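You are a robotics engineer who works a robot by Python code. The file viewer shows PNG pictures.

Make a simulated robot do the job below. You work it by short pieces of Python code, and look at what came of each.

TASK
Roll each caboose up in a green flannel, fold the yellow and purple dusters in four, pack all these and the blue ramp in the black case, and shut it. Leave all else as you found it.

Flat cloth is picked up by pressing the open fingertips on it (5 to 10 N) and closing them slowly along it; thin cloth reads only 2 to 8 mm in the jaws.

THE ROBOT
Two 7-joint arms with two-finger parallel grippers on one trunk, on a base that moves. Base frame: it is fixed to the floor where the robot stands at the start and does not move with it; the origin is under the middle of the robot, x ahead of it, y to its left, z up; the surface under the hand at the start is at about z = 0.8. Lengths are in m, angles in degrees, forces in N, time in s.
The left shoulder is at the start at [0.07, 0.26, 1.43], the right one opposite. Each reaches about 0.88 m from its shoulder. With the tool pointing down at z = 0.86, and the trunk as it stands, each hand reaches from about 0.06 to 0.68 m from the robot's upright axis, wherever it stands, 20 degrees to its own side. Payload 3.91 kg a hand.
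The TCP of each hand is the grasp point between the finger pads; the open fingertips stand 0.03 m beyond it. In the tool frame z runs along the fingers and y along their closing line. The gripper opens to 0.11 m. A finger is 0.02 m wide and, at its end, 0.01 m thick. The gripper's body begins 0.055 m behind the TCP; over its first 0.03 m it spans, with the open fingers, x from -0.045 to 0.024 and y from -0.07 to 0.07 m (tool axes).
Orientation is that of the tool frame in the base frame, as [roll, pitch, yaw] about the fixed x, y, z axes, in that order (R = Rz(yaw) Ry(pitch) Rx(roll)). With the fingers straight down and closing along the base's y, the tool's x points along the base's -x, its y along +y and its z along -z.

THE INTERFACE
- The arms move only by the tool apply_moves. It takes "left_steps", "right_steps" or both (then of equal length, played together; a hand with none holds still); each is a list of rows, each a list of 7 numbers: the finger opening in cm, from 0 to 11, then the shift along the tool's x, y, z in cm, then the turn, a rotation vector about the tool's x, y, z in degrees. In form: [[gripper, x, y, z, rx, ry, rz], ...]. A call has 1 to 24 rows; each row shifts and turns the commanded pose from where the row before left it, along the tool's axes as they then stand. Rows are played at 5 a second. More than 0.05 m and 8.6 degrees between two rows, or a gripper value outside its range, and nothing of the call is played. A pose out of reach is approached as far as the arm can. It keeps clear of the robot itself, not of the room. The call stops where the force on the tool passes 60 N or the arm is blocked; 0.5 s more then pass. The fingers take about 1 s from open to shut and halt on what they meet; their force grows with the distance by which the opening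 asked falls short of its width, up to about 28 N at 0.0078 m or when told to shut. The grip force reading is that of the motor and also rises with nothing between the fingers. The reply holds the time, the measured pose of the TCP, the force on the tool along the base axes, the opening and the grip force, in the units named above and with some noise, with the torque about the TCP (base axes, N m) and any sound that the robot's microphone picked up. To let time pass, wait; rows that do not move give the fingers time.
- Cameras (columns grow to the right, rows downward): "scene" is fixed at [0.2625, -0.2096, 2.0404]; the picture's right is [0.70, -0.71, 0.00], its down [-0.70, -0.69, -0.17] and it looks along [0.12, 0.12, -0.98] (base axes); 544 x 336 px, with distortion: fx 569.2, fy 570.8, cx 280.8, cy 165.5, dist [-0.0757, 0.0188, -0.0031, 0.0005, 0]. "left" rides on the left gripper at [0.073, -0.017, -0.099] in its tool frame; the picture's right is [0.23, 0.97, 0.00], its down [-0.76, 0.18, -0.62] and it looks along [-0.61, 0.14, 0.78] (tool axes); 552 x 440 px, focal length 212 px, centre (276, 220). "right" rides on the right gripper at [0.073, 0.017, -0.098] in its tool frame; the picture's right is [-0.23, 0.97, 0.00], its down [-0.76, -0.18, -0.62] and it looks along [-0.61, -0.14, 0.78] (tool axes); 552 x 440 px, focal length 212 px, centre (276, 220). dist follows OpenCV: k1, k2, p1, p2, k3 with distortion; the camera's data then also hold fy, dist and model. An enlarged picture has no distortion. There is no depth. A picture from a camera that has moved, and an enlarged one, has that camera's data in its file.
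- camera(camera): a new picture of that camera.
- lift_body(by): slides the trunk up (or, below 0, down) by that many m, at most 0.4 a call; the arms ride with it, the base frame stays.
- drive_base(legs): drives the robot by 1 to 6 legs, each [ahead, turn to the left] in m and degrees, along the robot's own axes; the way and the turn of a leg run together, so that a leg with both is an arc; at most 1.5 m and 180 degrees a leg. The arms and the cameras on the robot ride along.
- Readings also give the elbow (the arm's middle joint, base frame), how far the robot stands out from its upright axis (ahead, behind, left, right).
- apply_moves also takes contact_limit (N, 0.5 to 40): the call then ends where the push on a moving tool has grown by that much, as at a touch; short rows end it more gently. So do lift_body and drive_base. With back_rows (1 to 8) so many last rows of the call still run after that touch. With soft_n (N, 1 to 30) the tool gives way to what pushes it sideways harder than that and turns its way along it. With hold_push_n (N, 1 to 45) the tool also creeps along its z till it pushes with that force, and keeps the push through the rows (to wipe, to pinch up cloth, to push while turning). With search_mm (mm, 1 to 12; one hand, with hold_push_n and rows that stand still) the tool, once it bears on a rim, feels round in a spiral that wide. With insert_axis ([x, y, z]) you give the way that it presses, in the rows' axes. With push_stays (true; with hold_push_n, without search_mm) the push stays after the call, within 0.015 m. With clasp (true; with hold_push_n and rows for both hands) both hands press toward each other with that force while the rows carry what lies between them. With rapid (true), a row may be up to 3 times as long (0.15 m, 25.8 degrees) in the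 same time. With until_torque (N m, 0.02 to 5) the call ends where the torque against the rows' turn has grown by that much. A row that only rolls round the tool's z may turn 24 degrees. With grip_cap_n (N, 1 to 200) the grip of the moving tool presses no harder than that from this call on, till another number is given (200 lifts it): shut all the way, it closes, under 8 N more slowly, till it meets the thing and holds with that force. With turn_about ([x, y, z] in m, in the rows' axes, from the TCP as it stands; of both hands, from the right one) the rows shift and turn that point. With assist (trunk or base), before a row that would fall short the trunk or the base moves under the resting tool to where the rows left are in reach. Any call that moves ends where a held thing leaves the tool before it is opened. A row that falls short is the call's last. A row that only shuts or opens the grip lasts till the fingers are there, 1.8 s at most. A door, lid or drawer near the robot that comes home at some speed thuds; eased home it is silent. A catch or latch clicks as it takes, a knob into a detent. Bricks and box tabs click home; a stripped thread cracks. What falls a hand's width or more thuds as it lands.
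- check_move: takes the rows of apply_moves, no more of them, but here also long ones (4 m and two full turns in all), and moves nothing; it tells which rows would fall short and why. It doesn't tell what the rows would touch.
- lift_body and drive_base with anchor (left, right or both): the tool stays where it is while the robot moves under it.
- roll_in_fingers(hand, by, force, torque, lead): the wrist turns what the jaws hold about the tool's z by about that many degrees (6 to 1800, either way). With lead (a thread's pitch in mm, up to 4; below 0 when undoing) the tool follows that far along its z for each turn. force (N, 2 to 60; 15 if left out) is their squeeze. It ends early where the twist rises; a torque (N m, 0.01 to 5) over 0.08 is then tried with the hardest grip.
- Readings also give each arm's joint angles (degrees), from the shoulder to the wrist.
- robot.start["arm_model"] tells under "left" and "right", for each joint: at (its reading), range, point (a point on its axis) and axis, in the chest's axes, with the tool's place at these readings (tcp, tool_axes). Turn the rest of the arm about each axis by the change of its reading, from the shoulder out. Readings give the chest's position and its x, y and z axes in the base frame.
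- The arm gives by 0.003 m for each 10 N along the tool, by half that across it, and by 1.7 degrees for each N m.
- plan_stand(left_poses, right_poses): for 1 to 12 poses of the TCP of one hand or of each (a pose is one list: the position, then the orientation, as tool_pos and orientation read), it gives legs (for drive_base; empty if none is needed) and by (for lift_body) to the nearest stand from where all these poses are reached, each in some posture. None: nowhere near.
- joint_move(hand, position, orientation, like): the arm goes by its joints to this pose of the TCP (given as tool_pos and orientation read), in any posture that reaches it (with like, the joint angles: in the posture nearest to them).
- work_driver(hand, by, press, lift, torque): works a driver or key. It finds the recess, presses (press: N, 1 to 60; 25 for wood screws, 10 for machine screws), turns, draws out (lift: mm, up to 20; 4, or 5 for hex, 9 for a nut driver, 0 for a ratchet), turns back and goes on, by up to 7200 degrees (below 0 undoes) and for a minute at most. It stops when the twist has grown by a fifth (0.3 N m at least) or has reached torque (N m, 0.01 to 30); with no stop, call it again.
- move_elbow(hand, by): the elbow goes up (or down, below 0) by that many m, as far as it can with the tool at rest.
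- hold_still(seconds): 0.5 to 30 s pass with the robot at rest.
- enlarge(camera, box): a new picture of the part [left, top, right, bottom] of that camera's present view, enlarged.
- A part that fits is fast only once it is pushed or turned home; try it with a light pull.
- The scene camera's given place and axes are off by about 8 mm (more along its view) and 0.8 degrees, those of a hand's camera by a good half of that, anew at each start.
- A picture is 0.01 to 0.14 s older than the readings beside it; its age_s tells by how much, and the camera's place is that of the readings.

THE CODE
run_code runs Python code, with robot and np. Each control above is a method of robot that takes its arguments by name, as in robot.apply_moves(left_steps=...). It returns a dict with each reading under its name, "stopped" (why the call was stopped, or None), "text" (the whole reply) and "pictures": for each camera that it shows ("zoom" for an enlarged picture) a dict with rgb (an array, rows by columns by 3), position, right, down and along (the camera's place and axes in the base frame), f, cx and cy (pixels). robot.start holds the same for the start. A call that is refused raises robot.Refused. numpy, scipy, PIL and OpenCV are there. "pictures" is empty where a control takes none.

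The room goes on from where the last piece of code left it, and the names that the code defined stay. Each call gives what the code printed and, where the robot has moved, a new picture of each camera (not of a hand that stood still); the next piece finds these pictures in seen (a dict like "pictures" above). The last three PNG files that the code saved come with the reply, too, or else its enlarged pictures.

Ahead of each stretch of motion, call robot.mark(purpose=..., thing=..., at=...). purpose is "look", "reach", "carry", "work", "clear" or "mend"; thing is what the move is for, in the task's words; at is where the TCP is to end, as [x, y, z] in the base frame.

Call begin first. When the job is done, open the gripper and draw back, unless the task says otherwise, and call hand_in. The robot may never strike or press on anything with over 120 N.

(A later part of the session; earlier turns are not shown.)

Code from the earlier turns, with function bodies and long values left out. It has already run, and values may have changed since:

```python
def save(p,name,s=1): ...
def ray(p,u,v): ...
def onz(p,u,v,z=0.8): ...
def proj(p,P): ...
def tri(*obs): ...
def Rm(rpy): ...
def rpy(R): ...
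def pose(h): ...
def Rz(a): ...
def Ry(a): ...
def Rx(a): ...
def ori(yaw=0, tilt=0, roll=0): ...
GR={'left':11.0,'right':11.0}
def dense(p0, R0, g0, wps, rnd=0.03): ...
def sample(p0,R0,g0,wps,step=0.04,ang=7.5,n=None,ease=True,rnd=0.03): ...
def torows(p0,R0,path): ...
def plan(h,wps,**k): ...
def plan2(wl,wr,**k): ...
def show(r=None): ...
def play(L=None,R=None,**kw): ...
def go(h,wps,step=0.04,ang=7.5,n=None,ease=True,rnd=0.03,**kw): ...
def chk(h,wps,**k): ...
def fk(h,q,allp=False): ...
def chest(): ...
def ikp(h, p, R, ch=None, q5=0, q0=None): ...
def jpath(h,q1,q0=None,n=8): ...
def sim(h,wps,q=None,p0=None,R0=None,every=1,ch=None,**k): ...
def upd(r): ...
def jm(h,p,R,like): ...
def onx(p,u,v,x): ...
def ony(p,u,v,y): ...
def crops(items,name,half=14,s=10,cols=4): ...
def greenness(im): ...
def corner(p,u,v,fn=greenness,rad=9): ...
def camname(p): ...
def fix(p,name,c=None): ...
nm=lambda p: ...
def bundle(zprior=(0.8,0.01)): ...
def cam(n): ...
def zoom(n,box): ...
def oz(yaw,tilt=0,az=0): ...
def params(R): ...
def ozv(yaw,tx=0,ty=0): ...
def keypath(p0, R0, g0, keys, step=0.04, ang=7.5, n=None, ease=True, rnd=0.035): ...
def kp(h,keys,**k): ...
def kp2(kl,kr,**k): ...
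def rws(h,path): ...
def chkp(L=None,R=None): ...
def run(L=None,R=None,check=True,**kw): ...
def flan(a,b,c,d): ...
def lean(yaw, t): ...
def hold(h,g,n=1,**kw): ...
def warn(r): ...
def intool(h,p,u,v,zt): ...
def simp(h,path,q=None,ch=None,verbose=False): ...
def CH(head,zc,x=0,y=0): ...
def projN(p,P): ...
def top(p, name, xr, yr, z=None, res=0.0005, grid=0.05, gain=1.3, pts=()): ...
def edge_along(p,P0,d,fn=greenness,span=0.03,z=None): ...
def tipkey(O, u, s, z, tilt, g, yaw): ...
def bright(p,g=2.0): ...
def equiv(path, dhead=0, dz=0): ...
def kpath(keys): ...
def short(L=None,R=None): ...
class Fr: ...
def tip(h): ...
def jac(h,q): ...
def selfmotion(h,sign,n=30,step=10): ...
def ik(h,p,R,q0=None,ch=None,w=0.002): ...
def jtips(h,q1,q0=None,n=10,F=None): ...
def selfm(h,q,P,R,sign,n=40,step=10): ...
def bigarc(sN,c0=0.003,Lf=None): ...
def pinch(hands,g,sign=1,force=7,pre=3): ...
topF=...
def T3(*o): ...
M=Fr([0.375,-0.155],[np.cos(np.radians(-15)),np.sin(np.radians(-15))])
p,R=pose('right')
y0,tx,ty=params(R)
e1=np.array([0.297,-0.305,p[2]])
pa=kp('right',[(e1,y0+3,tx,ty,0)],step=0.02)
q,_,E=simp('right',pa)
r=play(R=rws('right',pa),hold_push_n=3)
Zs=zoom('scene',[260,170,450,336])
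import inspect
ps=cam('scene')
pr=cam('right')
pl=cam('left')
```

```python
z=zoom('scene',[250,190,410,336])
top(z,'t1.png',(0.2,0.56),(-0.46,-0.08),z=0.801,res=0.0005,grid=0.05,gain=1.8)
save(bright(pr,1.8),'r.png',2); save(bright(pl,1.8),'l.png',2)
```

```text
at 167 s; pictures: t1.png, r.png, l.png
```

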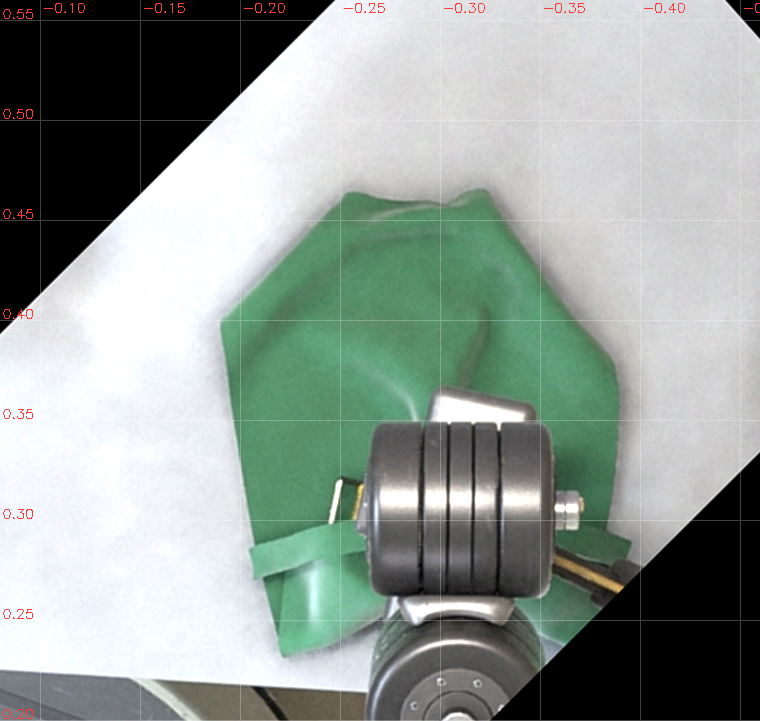

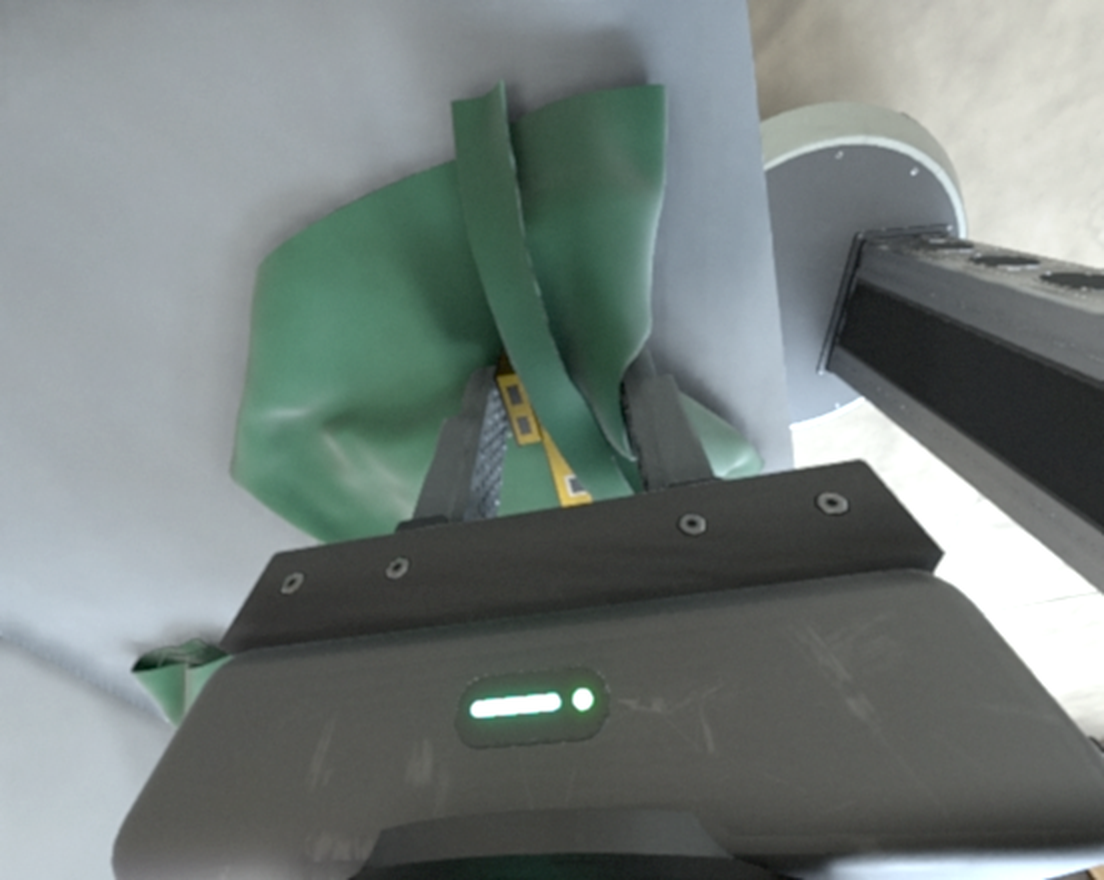

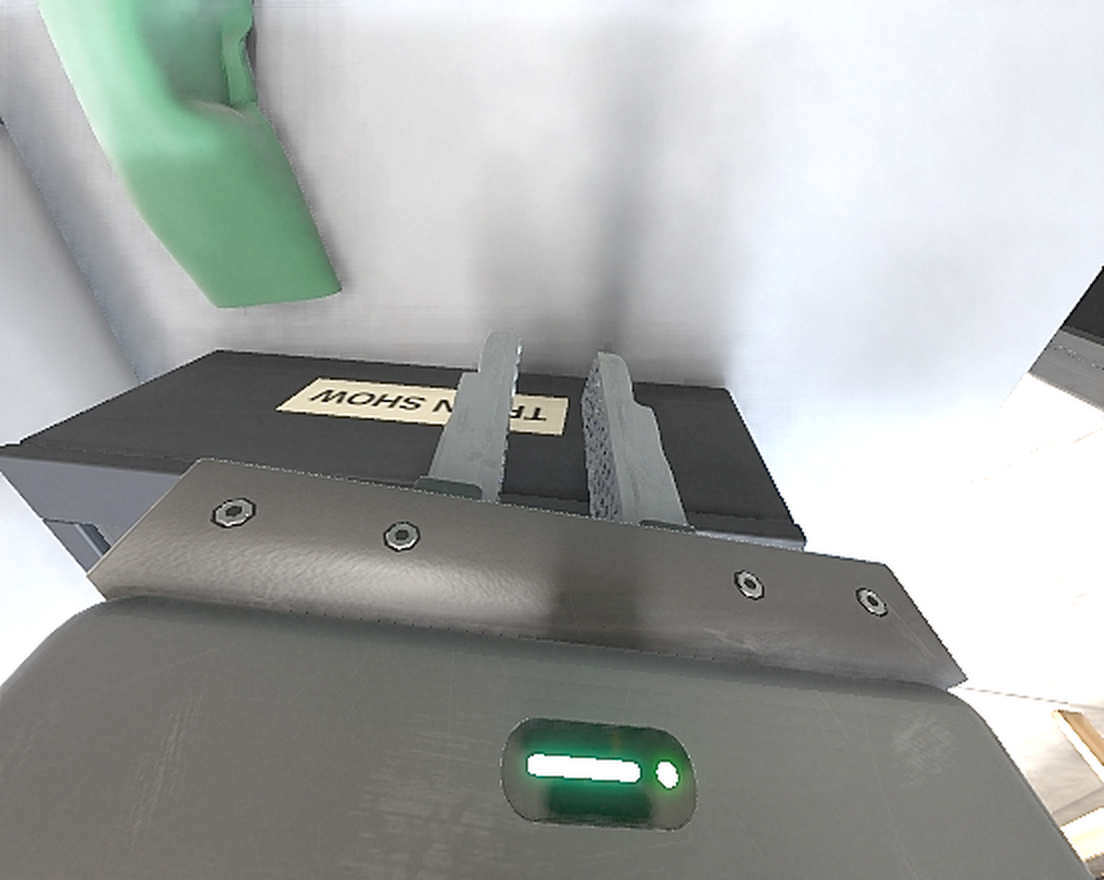

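```python
p,R=pose('right');y0,tx0,ty0=params(R);print(y0,tx0,ty0,GR)
goal=np.array([0.305,-0.205,p[2]-0.0003])
robot.mark(purpose='mend',thing='caboose in green flannel',at=[0.31,-0.13,0.849])
P=kp('right',[(goal,y0,tx0,ty0,GR['right'])],step=0.02)
r=run(R=P)
z=zoom('scene',[220,160,400,336])
top(z,'t1.png',(0.2,0.56),(-0.40,-0.02),z=0.801,res=0.0005,grid=0.05,gain=1.8)
```

```text
77.70419124286616 -0.9247258758235338 -4.711141968674521 {'left': 2.6, 'right': 0.0}
right 7 rows; err 0.0 elbow [-0.01 -0.3   1.  ] [ 0.02 -0.29  1.  ] j5pt y -0.28 j5 4.0 4.0 j6 -105.0 end q [   3.    4.  -40.  103.    4. -105.  -62.]
check: every row is in reach
left [0.4631, -0.015, 0.9248] [-172.1, -4.7, -103.7] F [0.5, 0.4, 0.2] w 0.0245 gf 0.1 el [0.252, 0.217, 1.008] q [10.0, 7.2, -33.2, 110.5, 32.8, -108.6, 99.4]
right [0.3051, -0.2044, 0.8489] [-179.9, -5.0, -102.3] F [-0.5, -0.4, 1.4] w 0.0415 gf 9.4 el [0.017, -0.289, 0.999] q [3.4, 3.8, -39.6, 102.8, 2.9, -105.5, -61.4]
t 169.2 base [0.0042, -0.0035, -20.2] chest [0.0001, -0.0001, 1.3756] out [0.49, 0.28, 0.36, 0.34]
at 170 s; pictures: scene, right, t1.png
```

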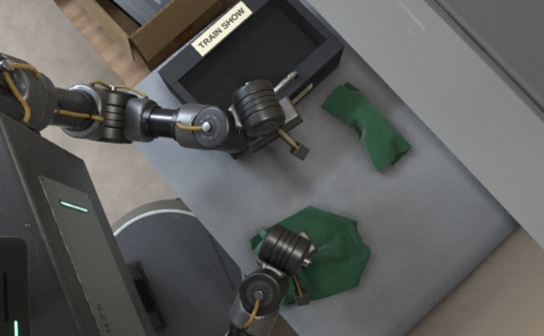

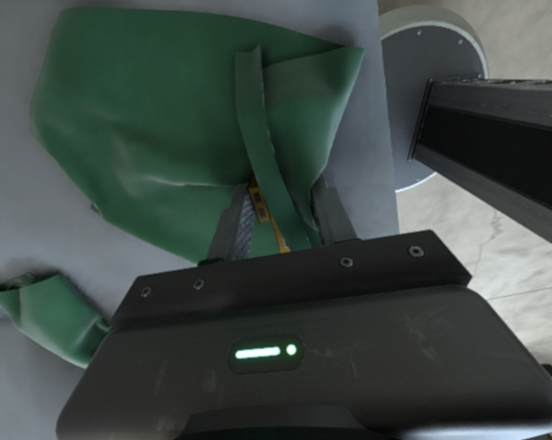

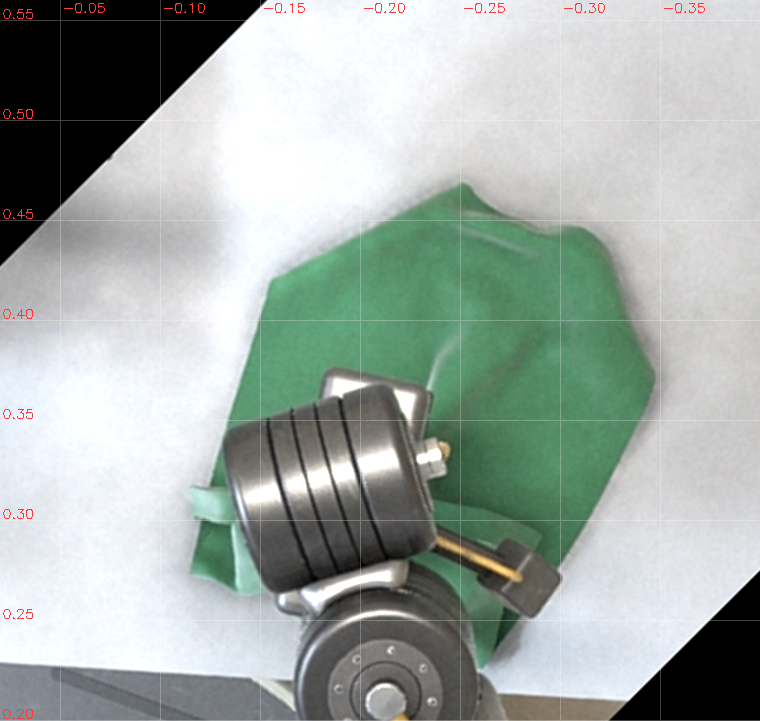

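```python
p,R=pose('right');y0,tx0,ty0=params(R)
robot.mark(purpose='mend',thing='caboose in green flannel',at=[0.335,-0.135,0.848])
P=kp('right',[(p+np.array([0.002,0.003,0.0003]),67.5,tx0,ty0,0)],step=0.02,ang=5)
r=run(R=P)
z=zoom('scene',[220,160,400,336])
top(z,'t0.png',(0.2,0.56),(-0.40,-0.02),z=0.801,res=0.0005,grid=0.05,gain=1.8)
p,R=pose('right');y0,tx0,ty0=params(R)
v=np.array([np.cos(np.radians(70)),np.sin(np.radians(70)),0])
P=[(p,R,0)]*2+kp('right',[(p+0.072*v,y0,tx0,ty0,0)],step=0.016)
r=run(R=P,hold_push_n=4)
z=zoom('scene',[220,140,400,316])
top(z,'t1.png',(0.2,0.56),(-0.36,0.02),z=0.801,res=0.0005,grid=0.05,gain=1.8)
```

```text
right 4 rows; err 0.0 elbow [ 0.02 -0.29  1.  ] [ 0.02 -0.29  1.  ] j5pt y -0.21 j5 4.0 6.0 j6 -106.0 end q [   4.    4.  -42.  102.    6. -106.  -53.]
check: every row is in reach
left [0.4631, -0.015, 0.9248] [-172.1, -4.7, -103.7] F [0.5, 0.4, 0.3] w 0.0245 gf 0.0 el [0.252, 0.217, 1.008] q [10.0, 7.2, -33.2, 110.5, 32.8, -108.6, 99.4]
right [0.3067, -0.2019, 0.8492] [-179.3, -4.9, -112.2] F [-0.2, 0.0, 0.3] w 0.0415 gf 9.5 el [0.021, -0.291, 0.999] q [4.1, 4.0, -41.1, 102.4, 5.9, -105.8, -53.0]
t 171.5 base [0.0042, -0.0035, -20.2] chest [0.0002, -0.0, 1.3756] out [0.49, 0.28, 0.36, 0.34]
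right 8 rows; err 0.0 elbow [ 0.02 -0.29  1.  ] [ 0.06 -0.26  1.01] j5pt y -0.21 j5 6.0 6.0 j6 -106.0 end q [   9.   -2.  -49.   94.    6. -105.  -46.]
check: every row is in reach
left [0.4627, -0.015, 0.925] [-172.0, -4.7, -103.7] F [0.4, 0.5, 0.3] w 0.0245 gf 0.1 el [0.252, 0.217, 1.008] q [10.0, 7.2, -33.2, 110.5, 32.8, -108.6, 99.4]
right [0.3317, -0.1346, 0.8479] [-179.4, -5.0, -112.2] F [-1.0, -1.0, 6.2] w 0.0415 gf 9.4 el [0.061, -0.26, 1.006] q [8.7, -2.2, -48.6, 94.0, 5.6, -104.9, -45.4]
t 174.6 base [0.0042, -0.0035, -20.2] chest [-0.0005, -0.0001, 1.3757] out [0.49, 0.28, 0.36, 0.33]
at 175 s; pictures: scene, right, t0.png, t1.png
```

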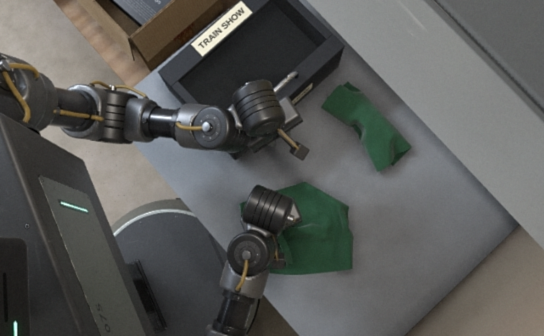

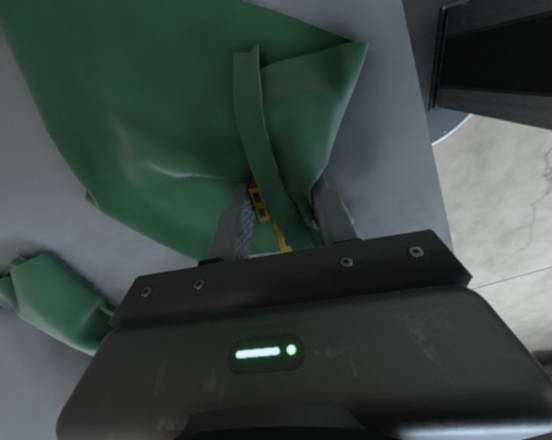

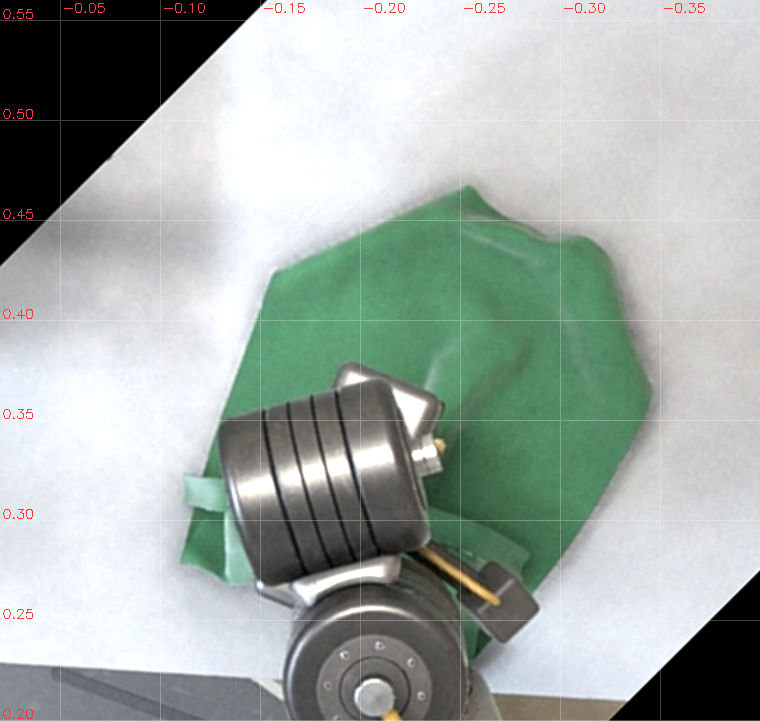

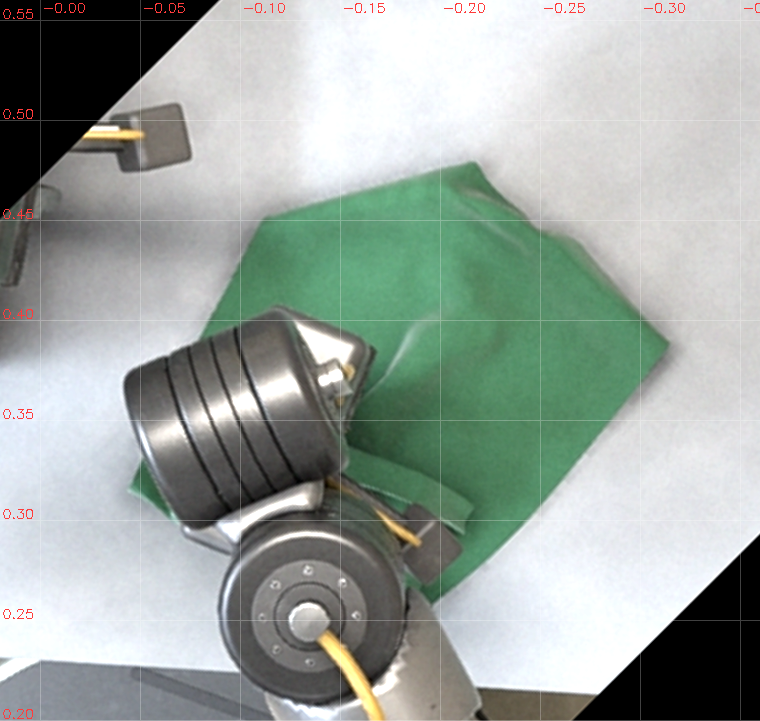

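```python
p,R=pose('right');y0,tx0,ty0=params(R)
goal=np.array([0.287,-0.130,0.8489])
robot.mark(purpose='mend',thing='caboose in green flannel',at=goal.tolist())
P=kp('right',[(goal,y0,tx0,ty0,0)],step=0.015)
r=run(R=P)
z=zoom('scene',[220,140,400,316])
top(z,'t1.png',(0.18,0.54),(-0.36,0.02),z=0.801,res=0.0005,grid=0.05,gain=1.8)
pl=cam('left');top(pl,'t2.png',(0.18,0.54),(-0.36,0.02),z=0.801,res=0.0005,grid=0.05,gain=1.0)
```

```text
right 4 rows; err 0.0 elbow [ 0.03 -0.27  1.  ] [ 0.05 -0.26  1.  ] j5pt y -0.15 j5 6.0 6.0 j6 -107.0 end q [   5.    2.  -53.  101.    6. -107.  -42.]
check: every row is in reach
left [0.4629, -0.0149, 0.925] [-172.1, -4.7, -103.7] F [0.6, 0.4, 0.4] w 0.0245 gf 0.1 el [0.252, 0.217, 1.008] q [10.0, 7.2, -33.2, 110.5, 32.8, -108.6, 99.4]
right [0.2879, -0.1296, 0.8482] [-179.1, -4.8, -112.3] F [1.4, 0.5, 5.6] w 0.0415 gf 9.0 el [0.028, -0.275, 1.0] q [4.9, 1.9, -52.6, 101.1, 5.7, -106.0, -41.2]
t 176.8 base [0.0042, -0.0035, -20.2] chest [-0.0001, 0.0001, 1.3757] out [0.49, 0.28, 0.36, 0.33]
at 178 s; pictures: scene, right, t1.png, t2.png
```

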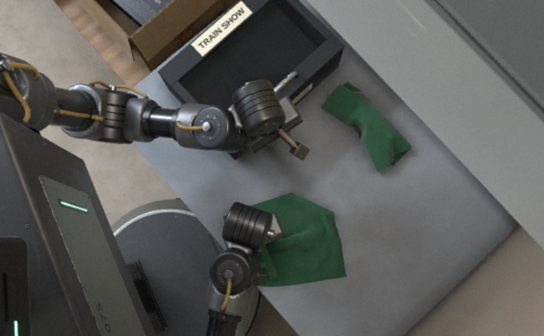

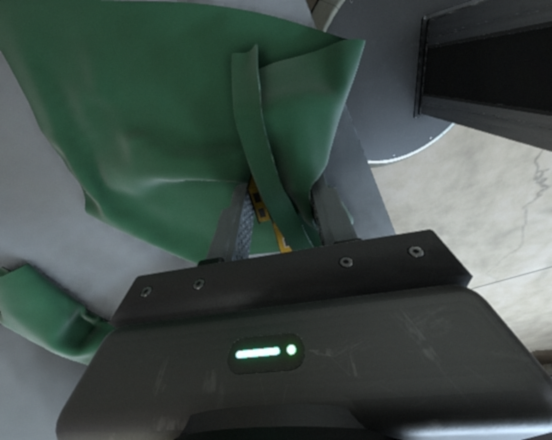

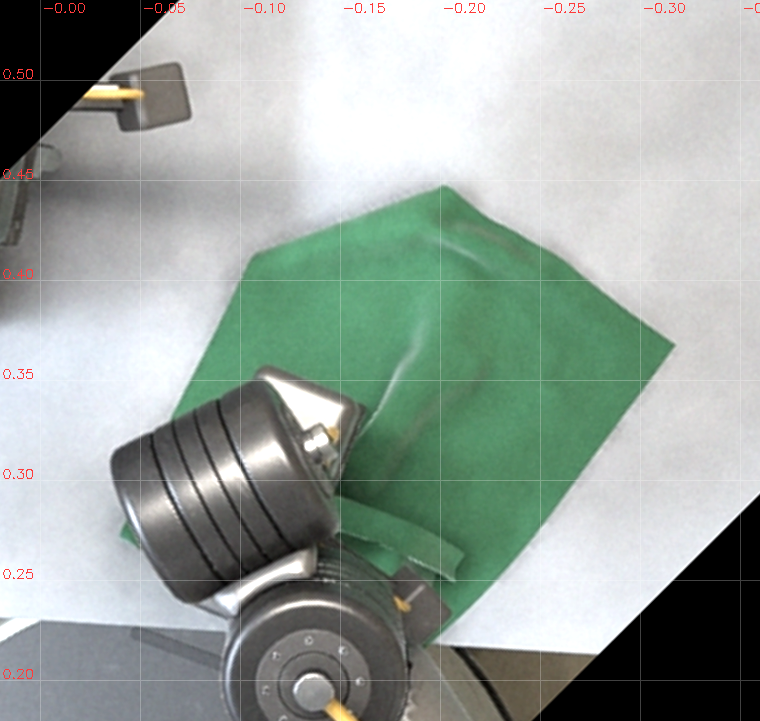

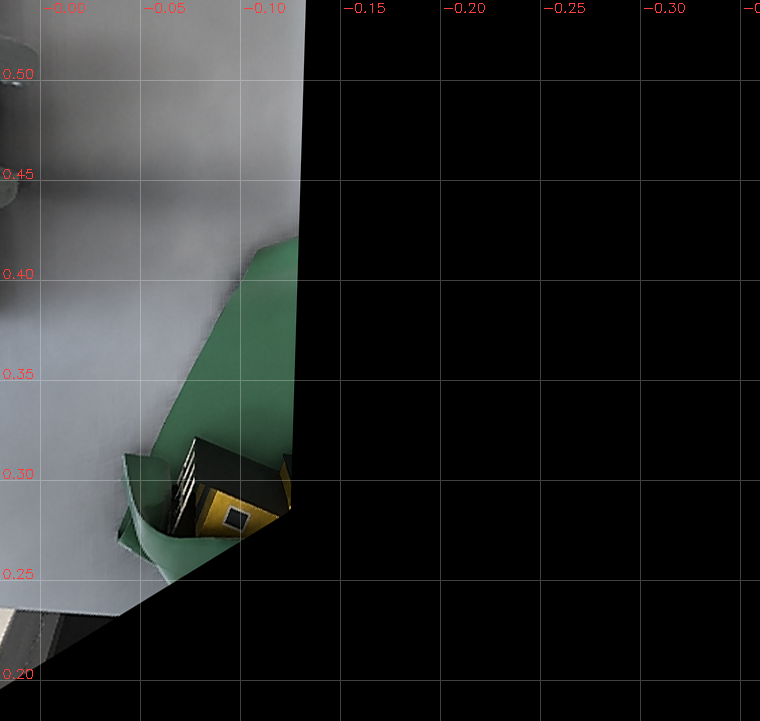

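```python
save(bright(pl,1.3),'l.png',2)
z=zoom('right',[150,20,400,260]);save(bright(z,2.0),'r.png',1.5)
```

```text
at 180 s; pictures: l.png, r.png
```

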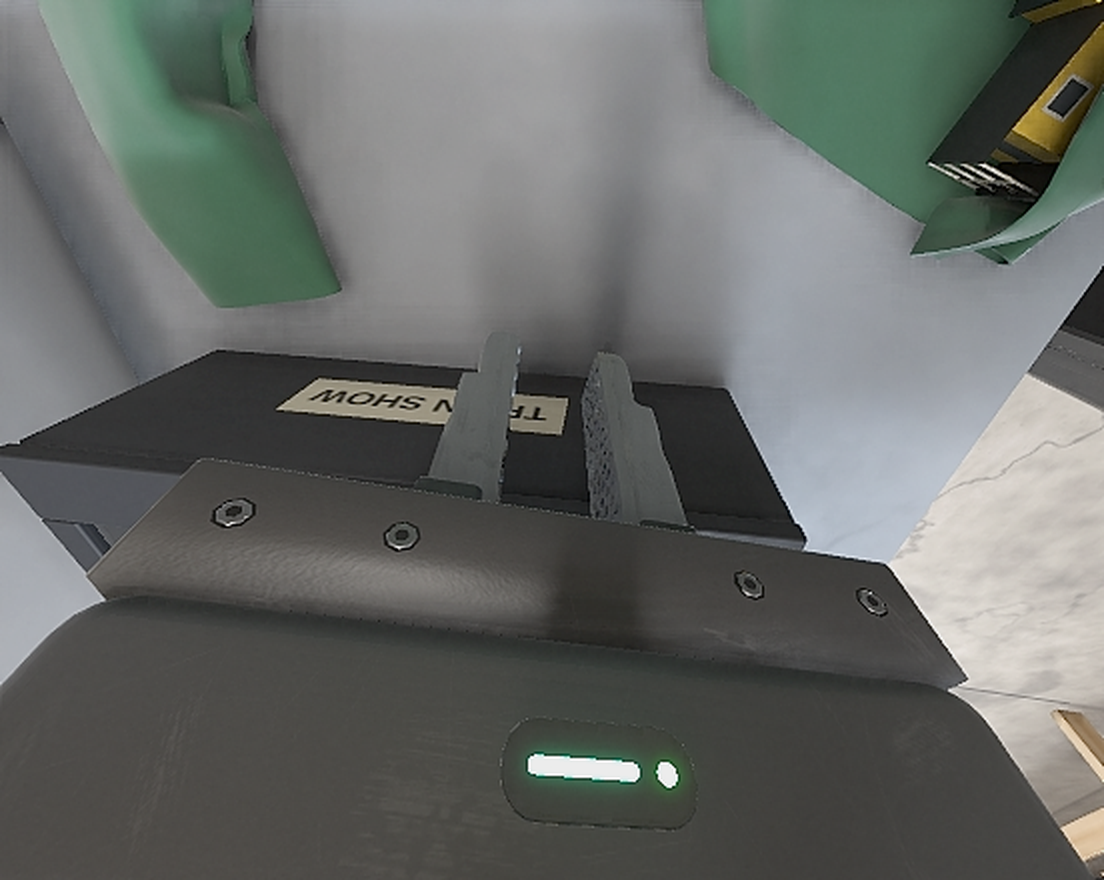

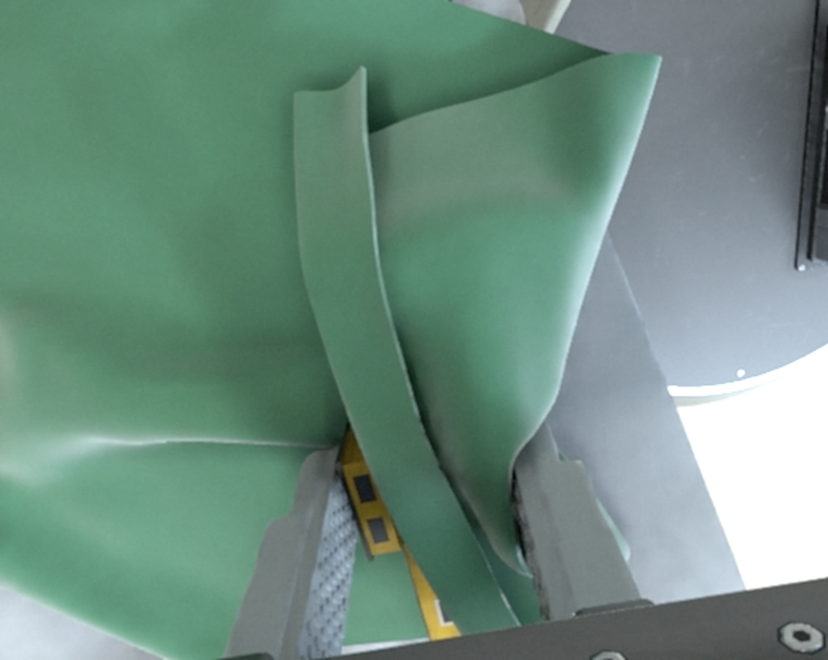

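```python
p,R=pose('right');y0,tx0,ty0=params(R)
robot.mark(purpose='work',thing='caboose in green flannel',at=[0.289,-0.13,0.849])
P=kp('right',[(p+np.array([0.001,0.0,0.0015]),58.5,tx0,ty0,0)],step=0.02,ang=5)
r=run(R=P)
p,R=pose('right');y0,tx0,ty0=params(R)
robot.mark(purpose='clear',thing='caboose in green flannel',at=[0.30,-0.16,0.905])
P=[(p,R,4.8),(p,R,5.6),(p+[0,0,0.002],R,6.2),(p+[0,0,0.012],R,6.2),(p+[0,0,0.032],R,6.2),(p+[0.004,-0.008,0.05],R,6.0),(p+[0.012,-0.03,0.056],R,5.0)]
r=run(R=P,grip_cap_n=200)
robot.mark(purpose='reach',thing='green flannel',at=[0.28,-0.20,0.905])
r=upd(robot.drive_base(legs=[[0,-8]]));show(r)
z=zoom('scene',[220,140,400,316])
top(z,'t1.png',(0.18,0.54),(-0.36,0.02),z=0.801,res=0.0005,grid=0.05,gain=1.8)
```

```text
right 2 rows; err 0.0 elbow [ 0.03 -0.28  1.  ] [ 0.03 -0.28  1.  ] j5pt y -0.15 j5 7.0 9.0 j6 -106.0 end q [   6.    2.  -54.  101.    9. -106.  -34.]
check: every row is in reach
left [0.4632, -0.015, 0.9249] [-172.1, -4.7, -103.7] F [0.4, 0.8, 0.3] w 0.0245 gf 0.1 el [0.252, 0.217, 1.009] q [10.0, 7.2, -33.2, 110.5, 32.8, -108.6, 99.3]
right [0.2882, -0.1294, 0.8486] [-178.5, -4.9, -121.4] F [-0.6, 0.3, 2.8] w 0.0415 gf 9.1 el [0.059, -0.3, 1.007] q [11.8, 4.5, -66.9, 99.6, 34.7, -107.7, -46.8]
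t 181.7 base [0.0042, -0.0035, -20.2] chest [0.0001, -0.0, 1.3759] out [0.49, 0.28, 0.36, 0.33]
right 7 rows; err 0.0038 elbow [ 0.03 -0.31  1.  ] [ 0.07 -0.27  1.01] j5pt y -0.18 j5 0.0 35.0 j6 -115.0 end q [   5.    1.  -44.  109.    0. -115.  -35.]
check: right hand would fall short: row 4, 5, 6 (row 4: the arm would meet the robot's body; short by 0.01 m and 0.0 degrees; another posture of the arm reaches the last pose; with assist the robot looks for a place from which the rows are in reach)
Traceback (most recent call last):
  File "code93", line 8, in <module>
    r=run(R=P,grip_cap_n=200)
  File "code17", line 61, in run
    if not ok:raise RuntimeError('not moved')
              ^^^^^^^^^^^^^^^^^^^^^^^^^^^^^^^
RuntimeError: not moved
at 182 s; pictures: scene, right
```

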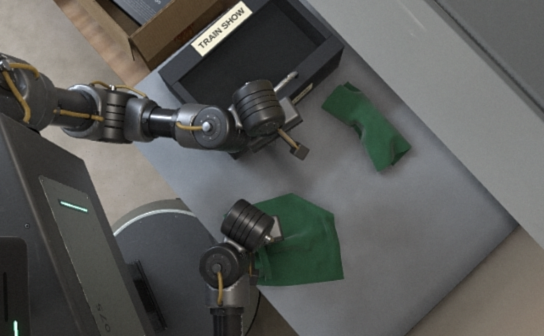

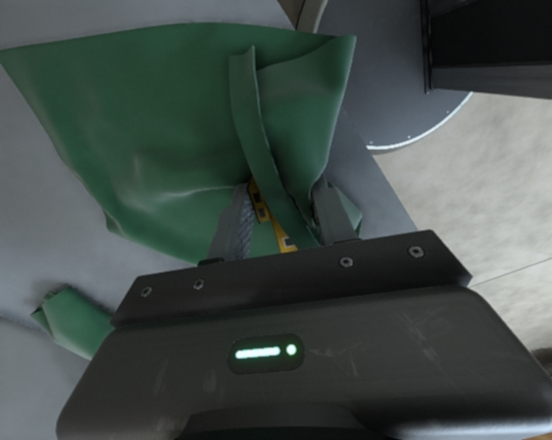

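```python
p,R=pose('right')
robot.mark(purpose='clear',thing='caboose in green flannel',at=[0.288,-0.13,0.898])
r=play(R=[[5.0,0,0,0,0,0,0],[6.0,0,0,0,0,0,0]],grip_cap_n=200)
r=upd(robot.lift_body(by=0.05));show(r)
robot.mark(purpose='reach',thing='green flannel',at=[0.27,-0.17,0.898])
r=upd(robot.drive_base(legs=[[0,-8]]));show(r)
z=zoom('scene',[220,140,400,316])
top(z,'t1.png',(0.18,0.54),(-0.36,0.02),z=0.801,res=0.0005,grid=0.05,gain=1.8)
```

```text
left [0.463, -0.0146, 0.9745] [-172.1, -4.7, -103.7] F [0.6, 0.7, 0.3] w 0.0245 gf 0.1 el [0.251, 0.217, 1.059] q [9.9, 7.1, -33.1, 110.5, 32.7, -108.5, 99.3]
right [0.2874, -0.1293, 0.898] [-178.4, -4.5, -121.4] F [0.0, 0.2, 0.2] w 0.0595 gf 0.0 el [0.059, -0.302, 1.057] q [12.0, 4.7, -67.8, 99.7, 36.9, -107.4, -48.1]
t 185.1 base [0.0042, -0.0035, -20.2] chest [0.0002, 0.0001, 1.426] out [0.49, 0.28, 0.36, 0.33]
left [0.4564, -0.0812, 0.9745] [-172.1, -4.7, -111.8] F [0.6, 0.2, 0.0] w 0.0245 gf 0.1 el [0.279, 0.179, 1.059] q [9.9, 7.1, -33.1, 110.3, 32.7, -108.4, 99.3]
right [0.2665, -0.1694, 0.8979] [-178.4, -4.5, -130.0] F [-0.2, 0.0, 0.4] w 0.0595 gf 0.0 el [0.017, -0.307, 1.057] q [12.1, 4.7, -67.9, 99.6, 37.0, -107.5, -47.7]
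t 186.6 base [0.0031, 0.0032, -28.6] chest [-0.0003, -0.0013, 1.426] out [0.49, 0.28, 0.36, 0.33]
at 187 s; pictures: scene, right, left, t1.png
```

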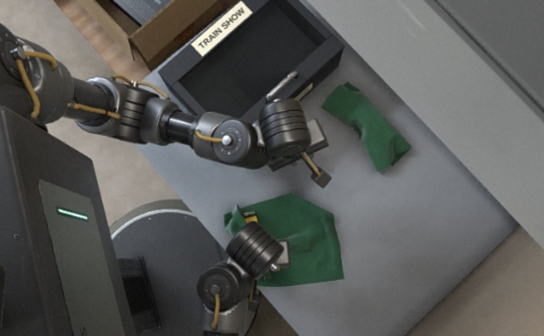

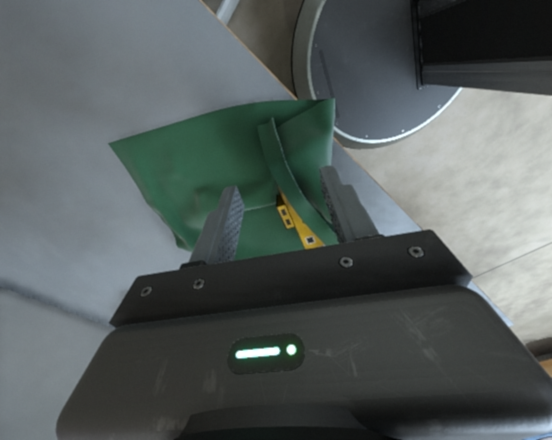

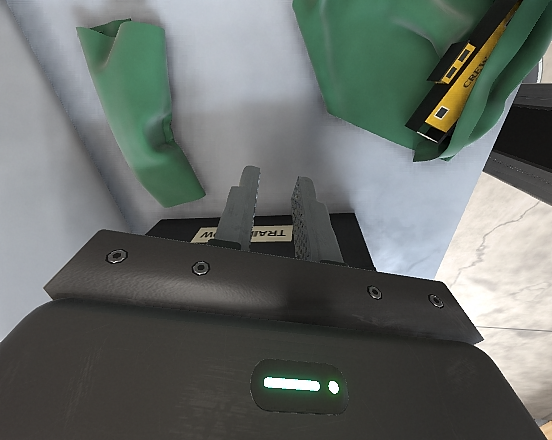

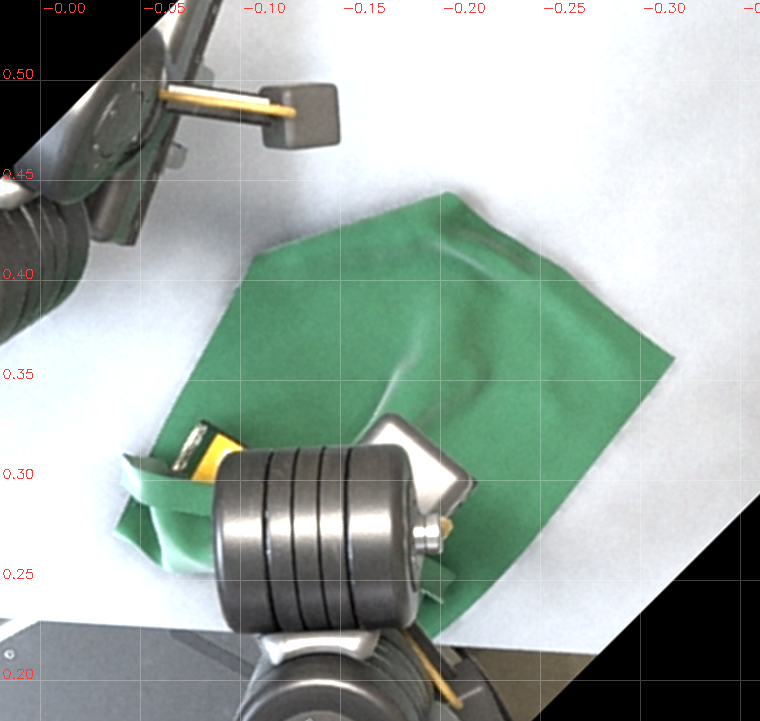

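```python
zl=zoom('left',[280,0,552,200]);save(bright(zl,1.5),'l.png',1.2)
pl=cam('left');pr=cam('right')
K=Fr(np.array([0.288,-0.130,0.0]),np.array([np.cos(np.radians(-32)),np.sin(np.radians(-32)),0]))
print(K.O,K.az)
a=topF(pl,K,(-0.09,0.2),(-0.15,0.13),0.834,res=0.0005,gain=1.1)
b=topF(pr,K,(-0.09,0.2),(-0.15,0.13),0.834,res=0.0005,gain=1.8)
save(np.hstack([a,b]),'a.png')
a=topF(z,K,(-0.09,0.2),(-0.15,0.13),0.801,res=0.0005,gain=1.6)
b=topF(pr,K,(-0.09,0.2),(-0.15,0.13),0.801,res=0.0005,gain=1.8)
save(np.hstack([a,b]),'b.png')
```

```text
[ 0.288 -0.13   0.   ] -32.0
at 187 s; pictures: l.png, a.png, b.png
```

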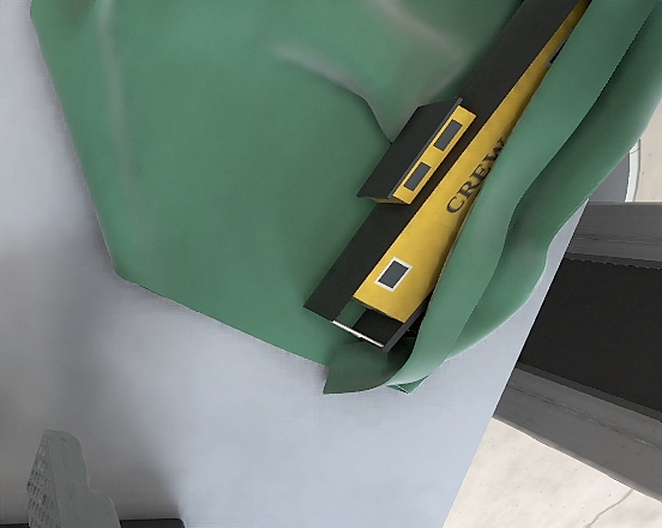

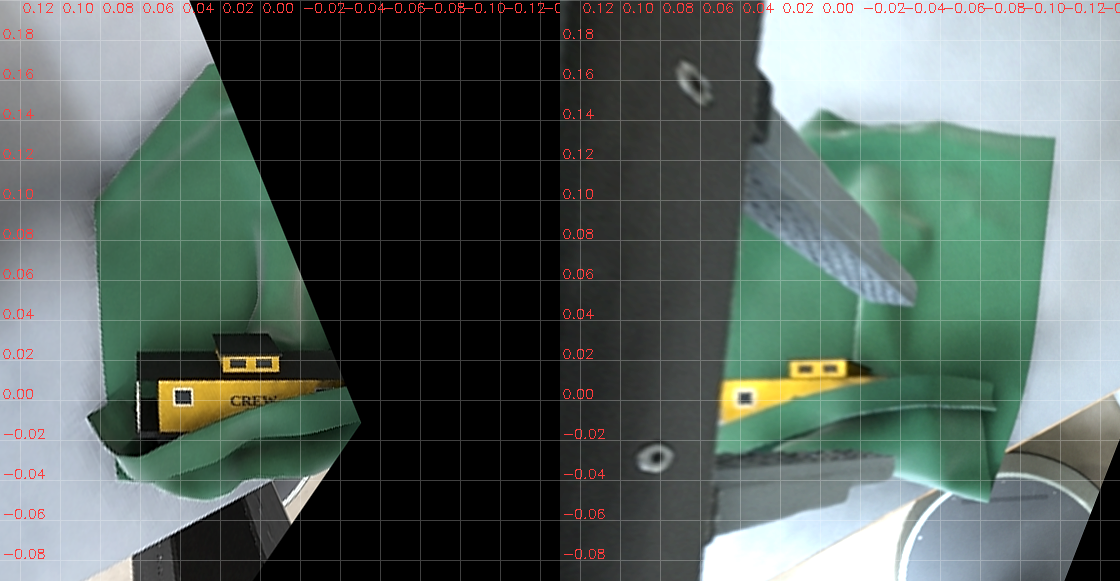

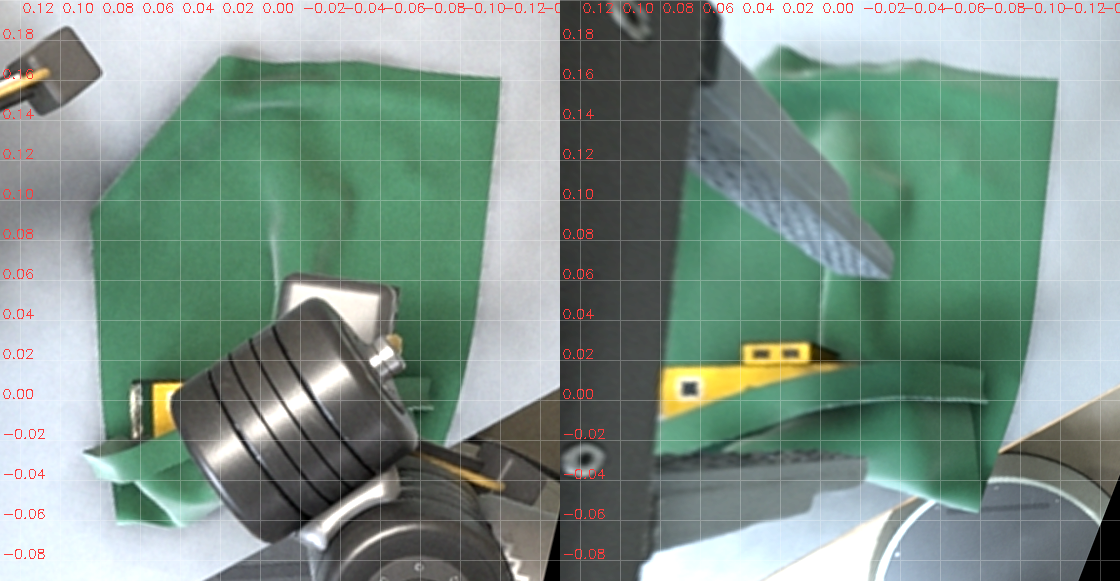

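```python
def arc2(sp,slack=0.008,h0=0.015):
    L=sp-h0-slack;o=[]
    for a in(12,35,60,88):o.append((h0+L*np.cos(np.radians(a)),0.802+L*np.sin(np.radians(a))))
    r2=L-0.034
    for a in(60,32,8):o.append((0.013-r2*np.cos(np.radians(a)),0.836+r2*np.sin(np.radians(a))))
    r3=r2-0.033
    o.append((-0.02-r3*np.cos(np.radians(20)),0.836-r3*np.sin(np.radians(20))))
    return o
aR=arc2(0.131);aL=arc2(0.115);print(np.round(aR,3),np.round(aL,3))
for tvl,tvr in((-3,3),(-5,5),(0,0)):
    kl=[K.key(0.135,0.06,0.87,0,tvl,2.6),K.key(0.128,0.040,0.806,0,tvl,2.6)]
    kr=[K.key(0.07,-0.085,0.866,0,tvr,3.2),K.key(0.14,-0.1,0.84,0,tvr,2.6),K.key(0.144,-0.100,0.806,0,tvr,2.6)]
    L,R=kp2(kl,kr)
    simp('left',L);simp('right',R);chkp(L,R)
    L2=[(lambda k:(k[0],ozv(*k[1:4]),0))(K.key(s,0.04,z,0,tvl,0)) for s,z in aL]
    R2=[(lambda k:(k[0],ozv(*k[1:4]),0))(K.key(s,-0.1,z,0,tvr,0)) for s,z in aR]
    simp('left',L+L2);simp('right',R+R2);chkp(L+L2,R+R2)
```

```text
[[ 0.121  0.824]
 [ 0.103  0.864]
 [ 0.069  0.896]
 [ 0.019  0.91 ]
 [-0.024  0.9  ]
 [-0.05   0.875]
 [-0.06   0.846]
 [-0.059  0.822]] [[ 0.105  0.821]
 [ 0.09   0.855]
 [ 0.061  0.882]
 [ 0.018  0.894]
 [-0.016  0.886]
 [-0.036  0.867]
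 [-0.044  0.844]
 [-0.043  0.827]]
left 6 rows; err 0.0 elbow [0.23 0.08 1.06] [0.27 0.16 1.07] j5pt y -0.11 j5 21.0 32.0 j6 -107.0 end q [ 10. -10. -26.  75.  21. -87.  93.]
right 6 rows; err 0.0 elbow [-0.   -0.3   1.05] [ 0.05 -0.25  1.06] j5pt y -0.26 j5 26.0 37.0 j6 -106.0 end q [ 10.  -9. -23.  76.  26. -87. -89.]
check: every row is in reach
left 14 rows; err 0.0 elbow [0.17 0.08 1.05] [0.27 0.23 1.07] j5pt y -0.11 j5 21.0 32.0 j6 -107.0 end q [ -7.   7. -47. 105.  23. -94. 110.]
right 14 rows; err 0.0 elbow [-0.11 -0.31  1.05] [ 0.05 -0.25  1.06] j5pt y -0.26 j5 26.0 37.0 j6 -110.0 end q [ -9.  10. -51. 107.  27. -92. -62.]
check: every row is in reach
left 6 rows; err 0.0 elbow [0.23 0.09 1.06] [0.27 0.16 1.07] j5pt y -0.1 j5 9.0 32.0 j6 -107.0 end q [  9. -10. -22.  76.   9. -87. 101.]
right 6 rows; err 0.0 elbow [-0.01 -0.3   1.05] [ 0.05 -0.24  1.06] j5pt y -0.27 j5 21.0 37.0 j6 -105.0 end q [  9.  -9. -19.  77.  21. -87. -87.]
check: every row is in reach
left 14 rows; err 0.0 elbow [0.15 0.09 1.05] [0.27 0.22 1.07] j5pt y -0.1 j5 9.0 32.0 j6 -107.0 end q [-11.   4. -38. 106.  10. -93. 115.]
right 14 rows; err 0.0 elbow [-0.13 -0.3   1.05] [ 0.05 -0.24  1.06] j5pt y -0.27 j5 21.0 37.0 j6 -109.0 end q [-12.   8. -44. 108.  21. -90. -62.]
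check: every row is in reach
left 6 rows; err 0.0 elbow [0.24 0.08 1.06] [0.28 0.17 1.07] j5pt y -0.12 j5 26.0 32.0 j6 -107.0 end q [ 12.  -9. -31.  73.  26. -88.  93.]
right 6 rows; err 0.0 elbow [ 0.01 -0.31  1.05] [ 0.06 -0.26  1.07] j5pt y -0.26 j5 27.0 36.0 j6 -106.0 end q [ 12.  -7. -28.  75.  27. -88. -84.]
check: every row is in reach
left 14 rows; err 0.0 elbow [0.2  0.08 1.05] [0.28 0.23 1.07] j5pt y -0.12 j5 26.0 32.0 j6 -109.0 end q [ -2.   9. -55. 104.  29. -96. 113.]
right 14 rows; err 0.0 elbow [-0.1  -0.33  1.05] [ 0.06 -0.26  1.07] j5pt y -0.26 j5 27.0 36.0 j6 -112.0 end q [ -5.  11. -57. 106.  27. -95. -56.]
check: every row is in reach
at 187 s; pictures: scene
```

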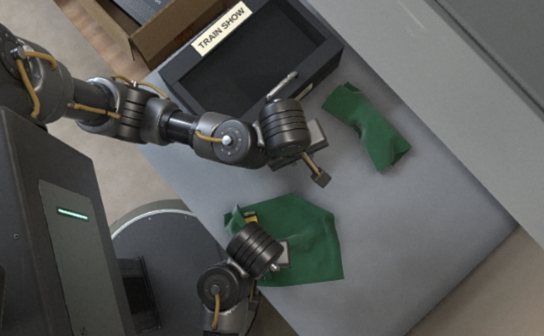

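```python
tvl,tvr=-3,3
kl=[K.key(0.135,0.06,0.87,0,tvl,2.6),K.key(0.128,0.040,0.807,0,tvl,2.6)]
kr=[K.key(0.07,-0.085,0.866,0,tvr,3.2),K.key(0.14,-0.1,0.84,0,tvr,2.6),K.key(0.144,-0.100,0.806,0,tvr,2.6)]
L,R=kp2(kl,kr,step=0.035)
robot.mark(purpose='reach',thing='green flannel',at=kr[-1][0].tolist())
r=run(L,R,grip_cap_n=200)
pl=cam('left');pr=cam('right')
a=topF(pl,K,(-0.09,0.2),(-0.15,0.13),0.801,res=0.0005,gain=1.1)
b=topF(pr,K,(-0.09,0.2),(-0.15,0.13),0.801,res=0.0005,gain=1.8)
save(np.hstack([a,b]),'a.png')
```

```text
left 7 rows; err 0.0 elbow [0.23 0.08 1.06] [0.27 0.17 1.07] j5pt y -0.11 j5 21.0 32.0 j6 -107.0 end q [ 10. -10. -26.  75.  21. -87.  93.]
right 7 rows; err 0.0 elbow [ 0.   -0.31  1.05] [ 0.05 -0.25  1.06] j5pt y -0.26 j5 27.0 37.0 j6 -106.0 end q [ 10.  -9. -23.  76.  27. -87. -89.]
check: every row is in reach
left [0.4185, -0.1616, 0.8366] [-179.6, -2.8, -121.8] F [0.7, 0.3, 0.2] w 0.0245 gf 0.2 el [0.236, 0.091, 1.065] q [10.2, -8.3, -25.4, 76.0, 10.6, -87.3, 102.4]
right [0.357, -0.2916, 0.8366] [179.9, 3.0, -121.9] F [-0.3, 0.1, 0.7] w 0.0266 gf 0.1 el [0.052, -0.249, 1.064] q [10.1, -8.2, -22.5, 76.5, 21.1, -87.6, -84.0]
t 189.1 base [0.0031, 0.0032, -28.6] chest [-0.0003, -0.0001, 1.4262] out [0.51, 0.28, 0.32, 0.32]
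at 189 s; pictures: scene, right, left, a.png
```

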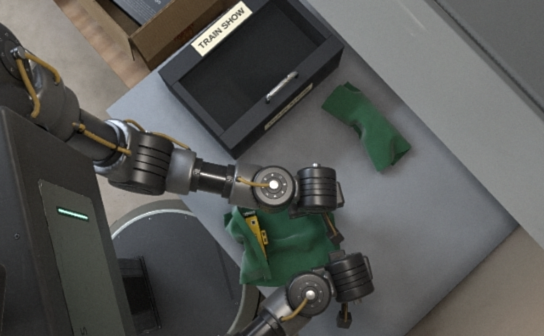

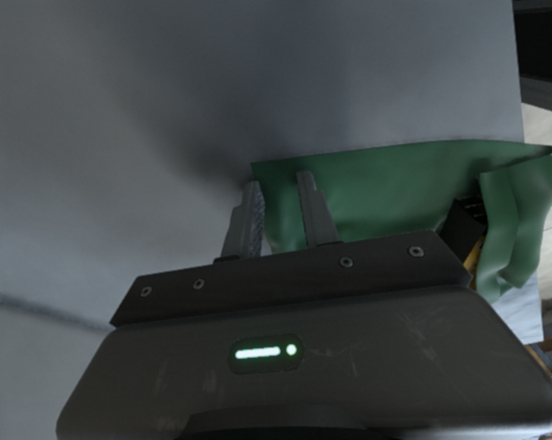

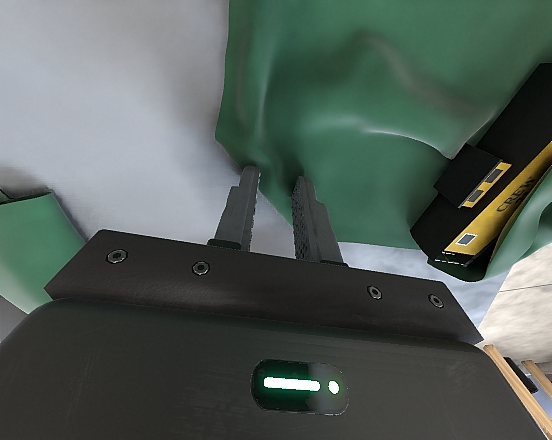

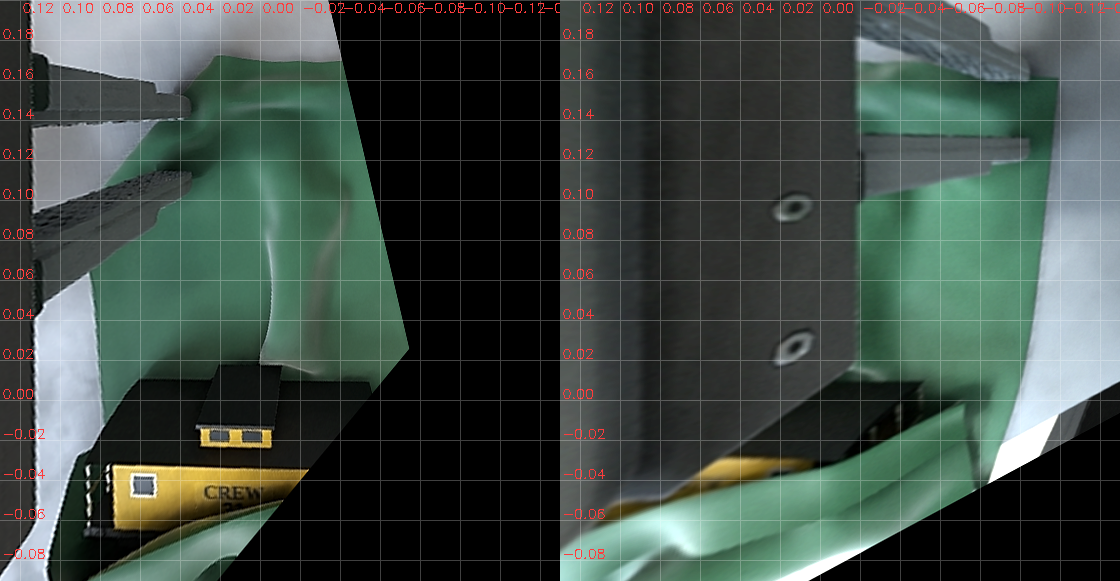

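```python
robot.mark(purpose='work',thing='green flannel',at=pose('right')[0].tolist())
r=pinch(('left','right'),2.6,+1)
print(K.loc(tip('left')),K.loc(tip('right')))
```

```text
left [0.4108, -0.1579, 0.8324] [-179.7, -3.0, -122.0] F [1.4, -0.4, 6.2] w 0.0043 gf 8.5 el [0.23, 0.096, 1.063] q [9.1, -8.1, -25.7, 76.6, 10.9, -86.9, 102.2]
right [0.3491, -0.2856, 0.8315] [-179.5, 2.8, -121.8] F [1.0, 0.0, 7.3] w 0.0031 gf 7.7 el [0.042, -0.247, 1.062] q [8.7, -7.7, -23.5, 77.5, 21.3, -86.6, -83.4]
t 191.7 base [0.0031, 0.0032, -28.6] chest [-0.0006, 0.0003, 1.4262] out [0.5, 0.28, 0.32, 0.32]
[0.1191 0.0398 0.8024] [ 0.1345 -0.0981  0.8015]
at 192 s; pictures: scene, right, left
```

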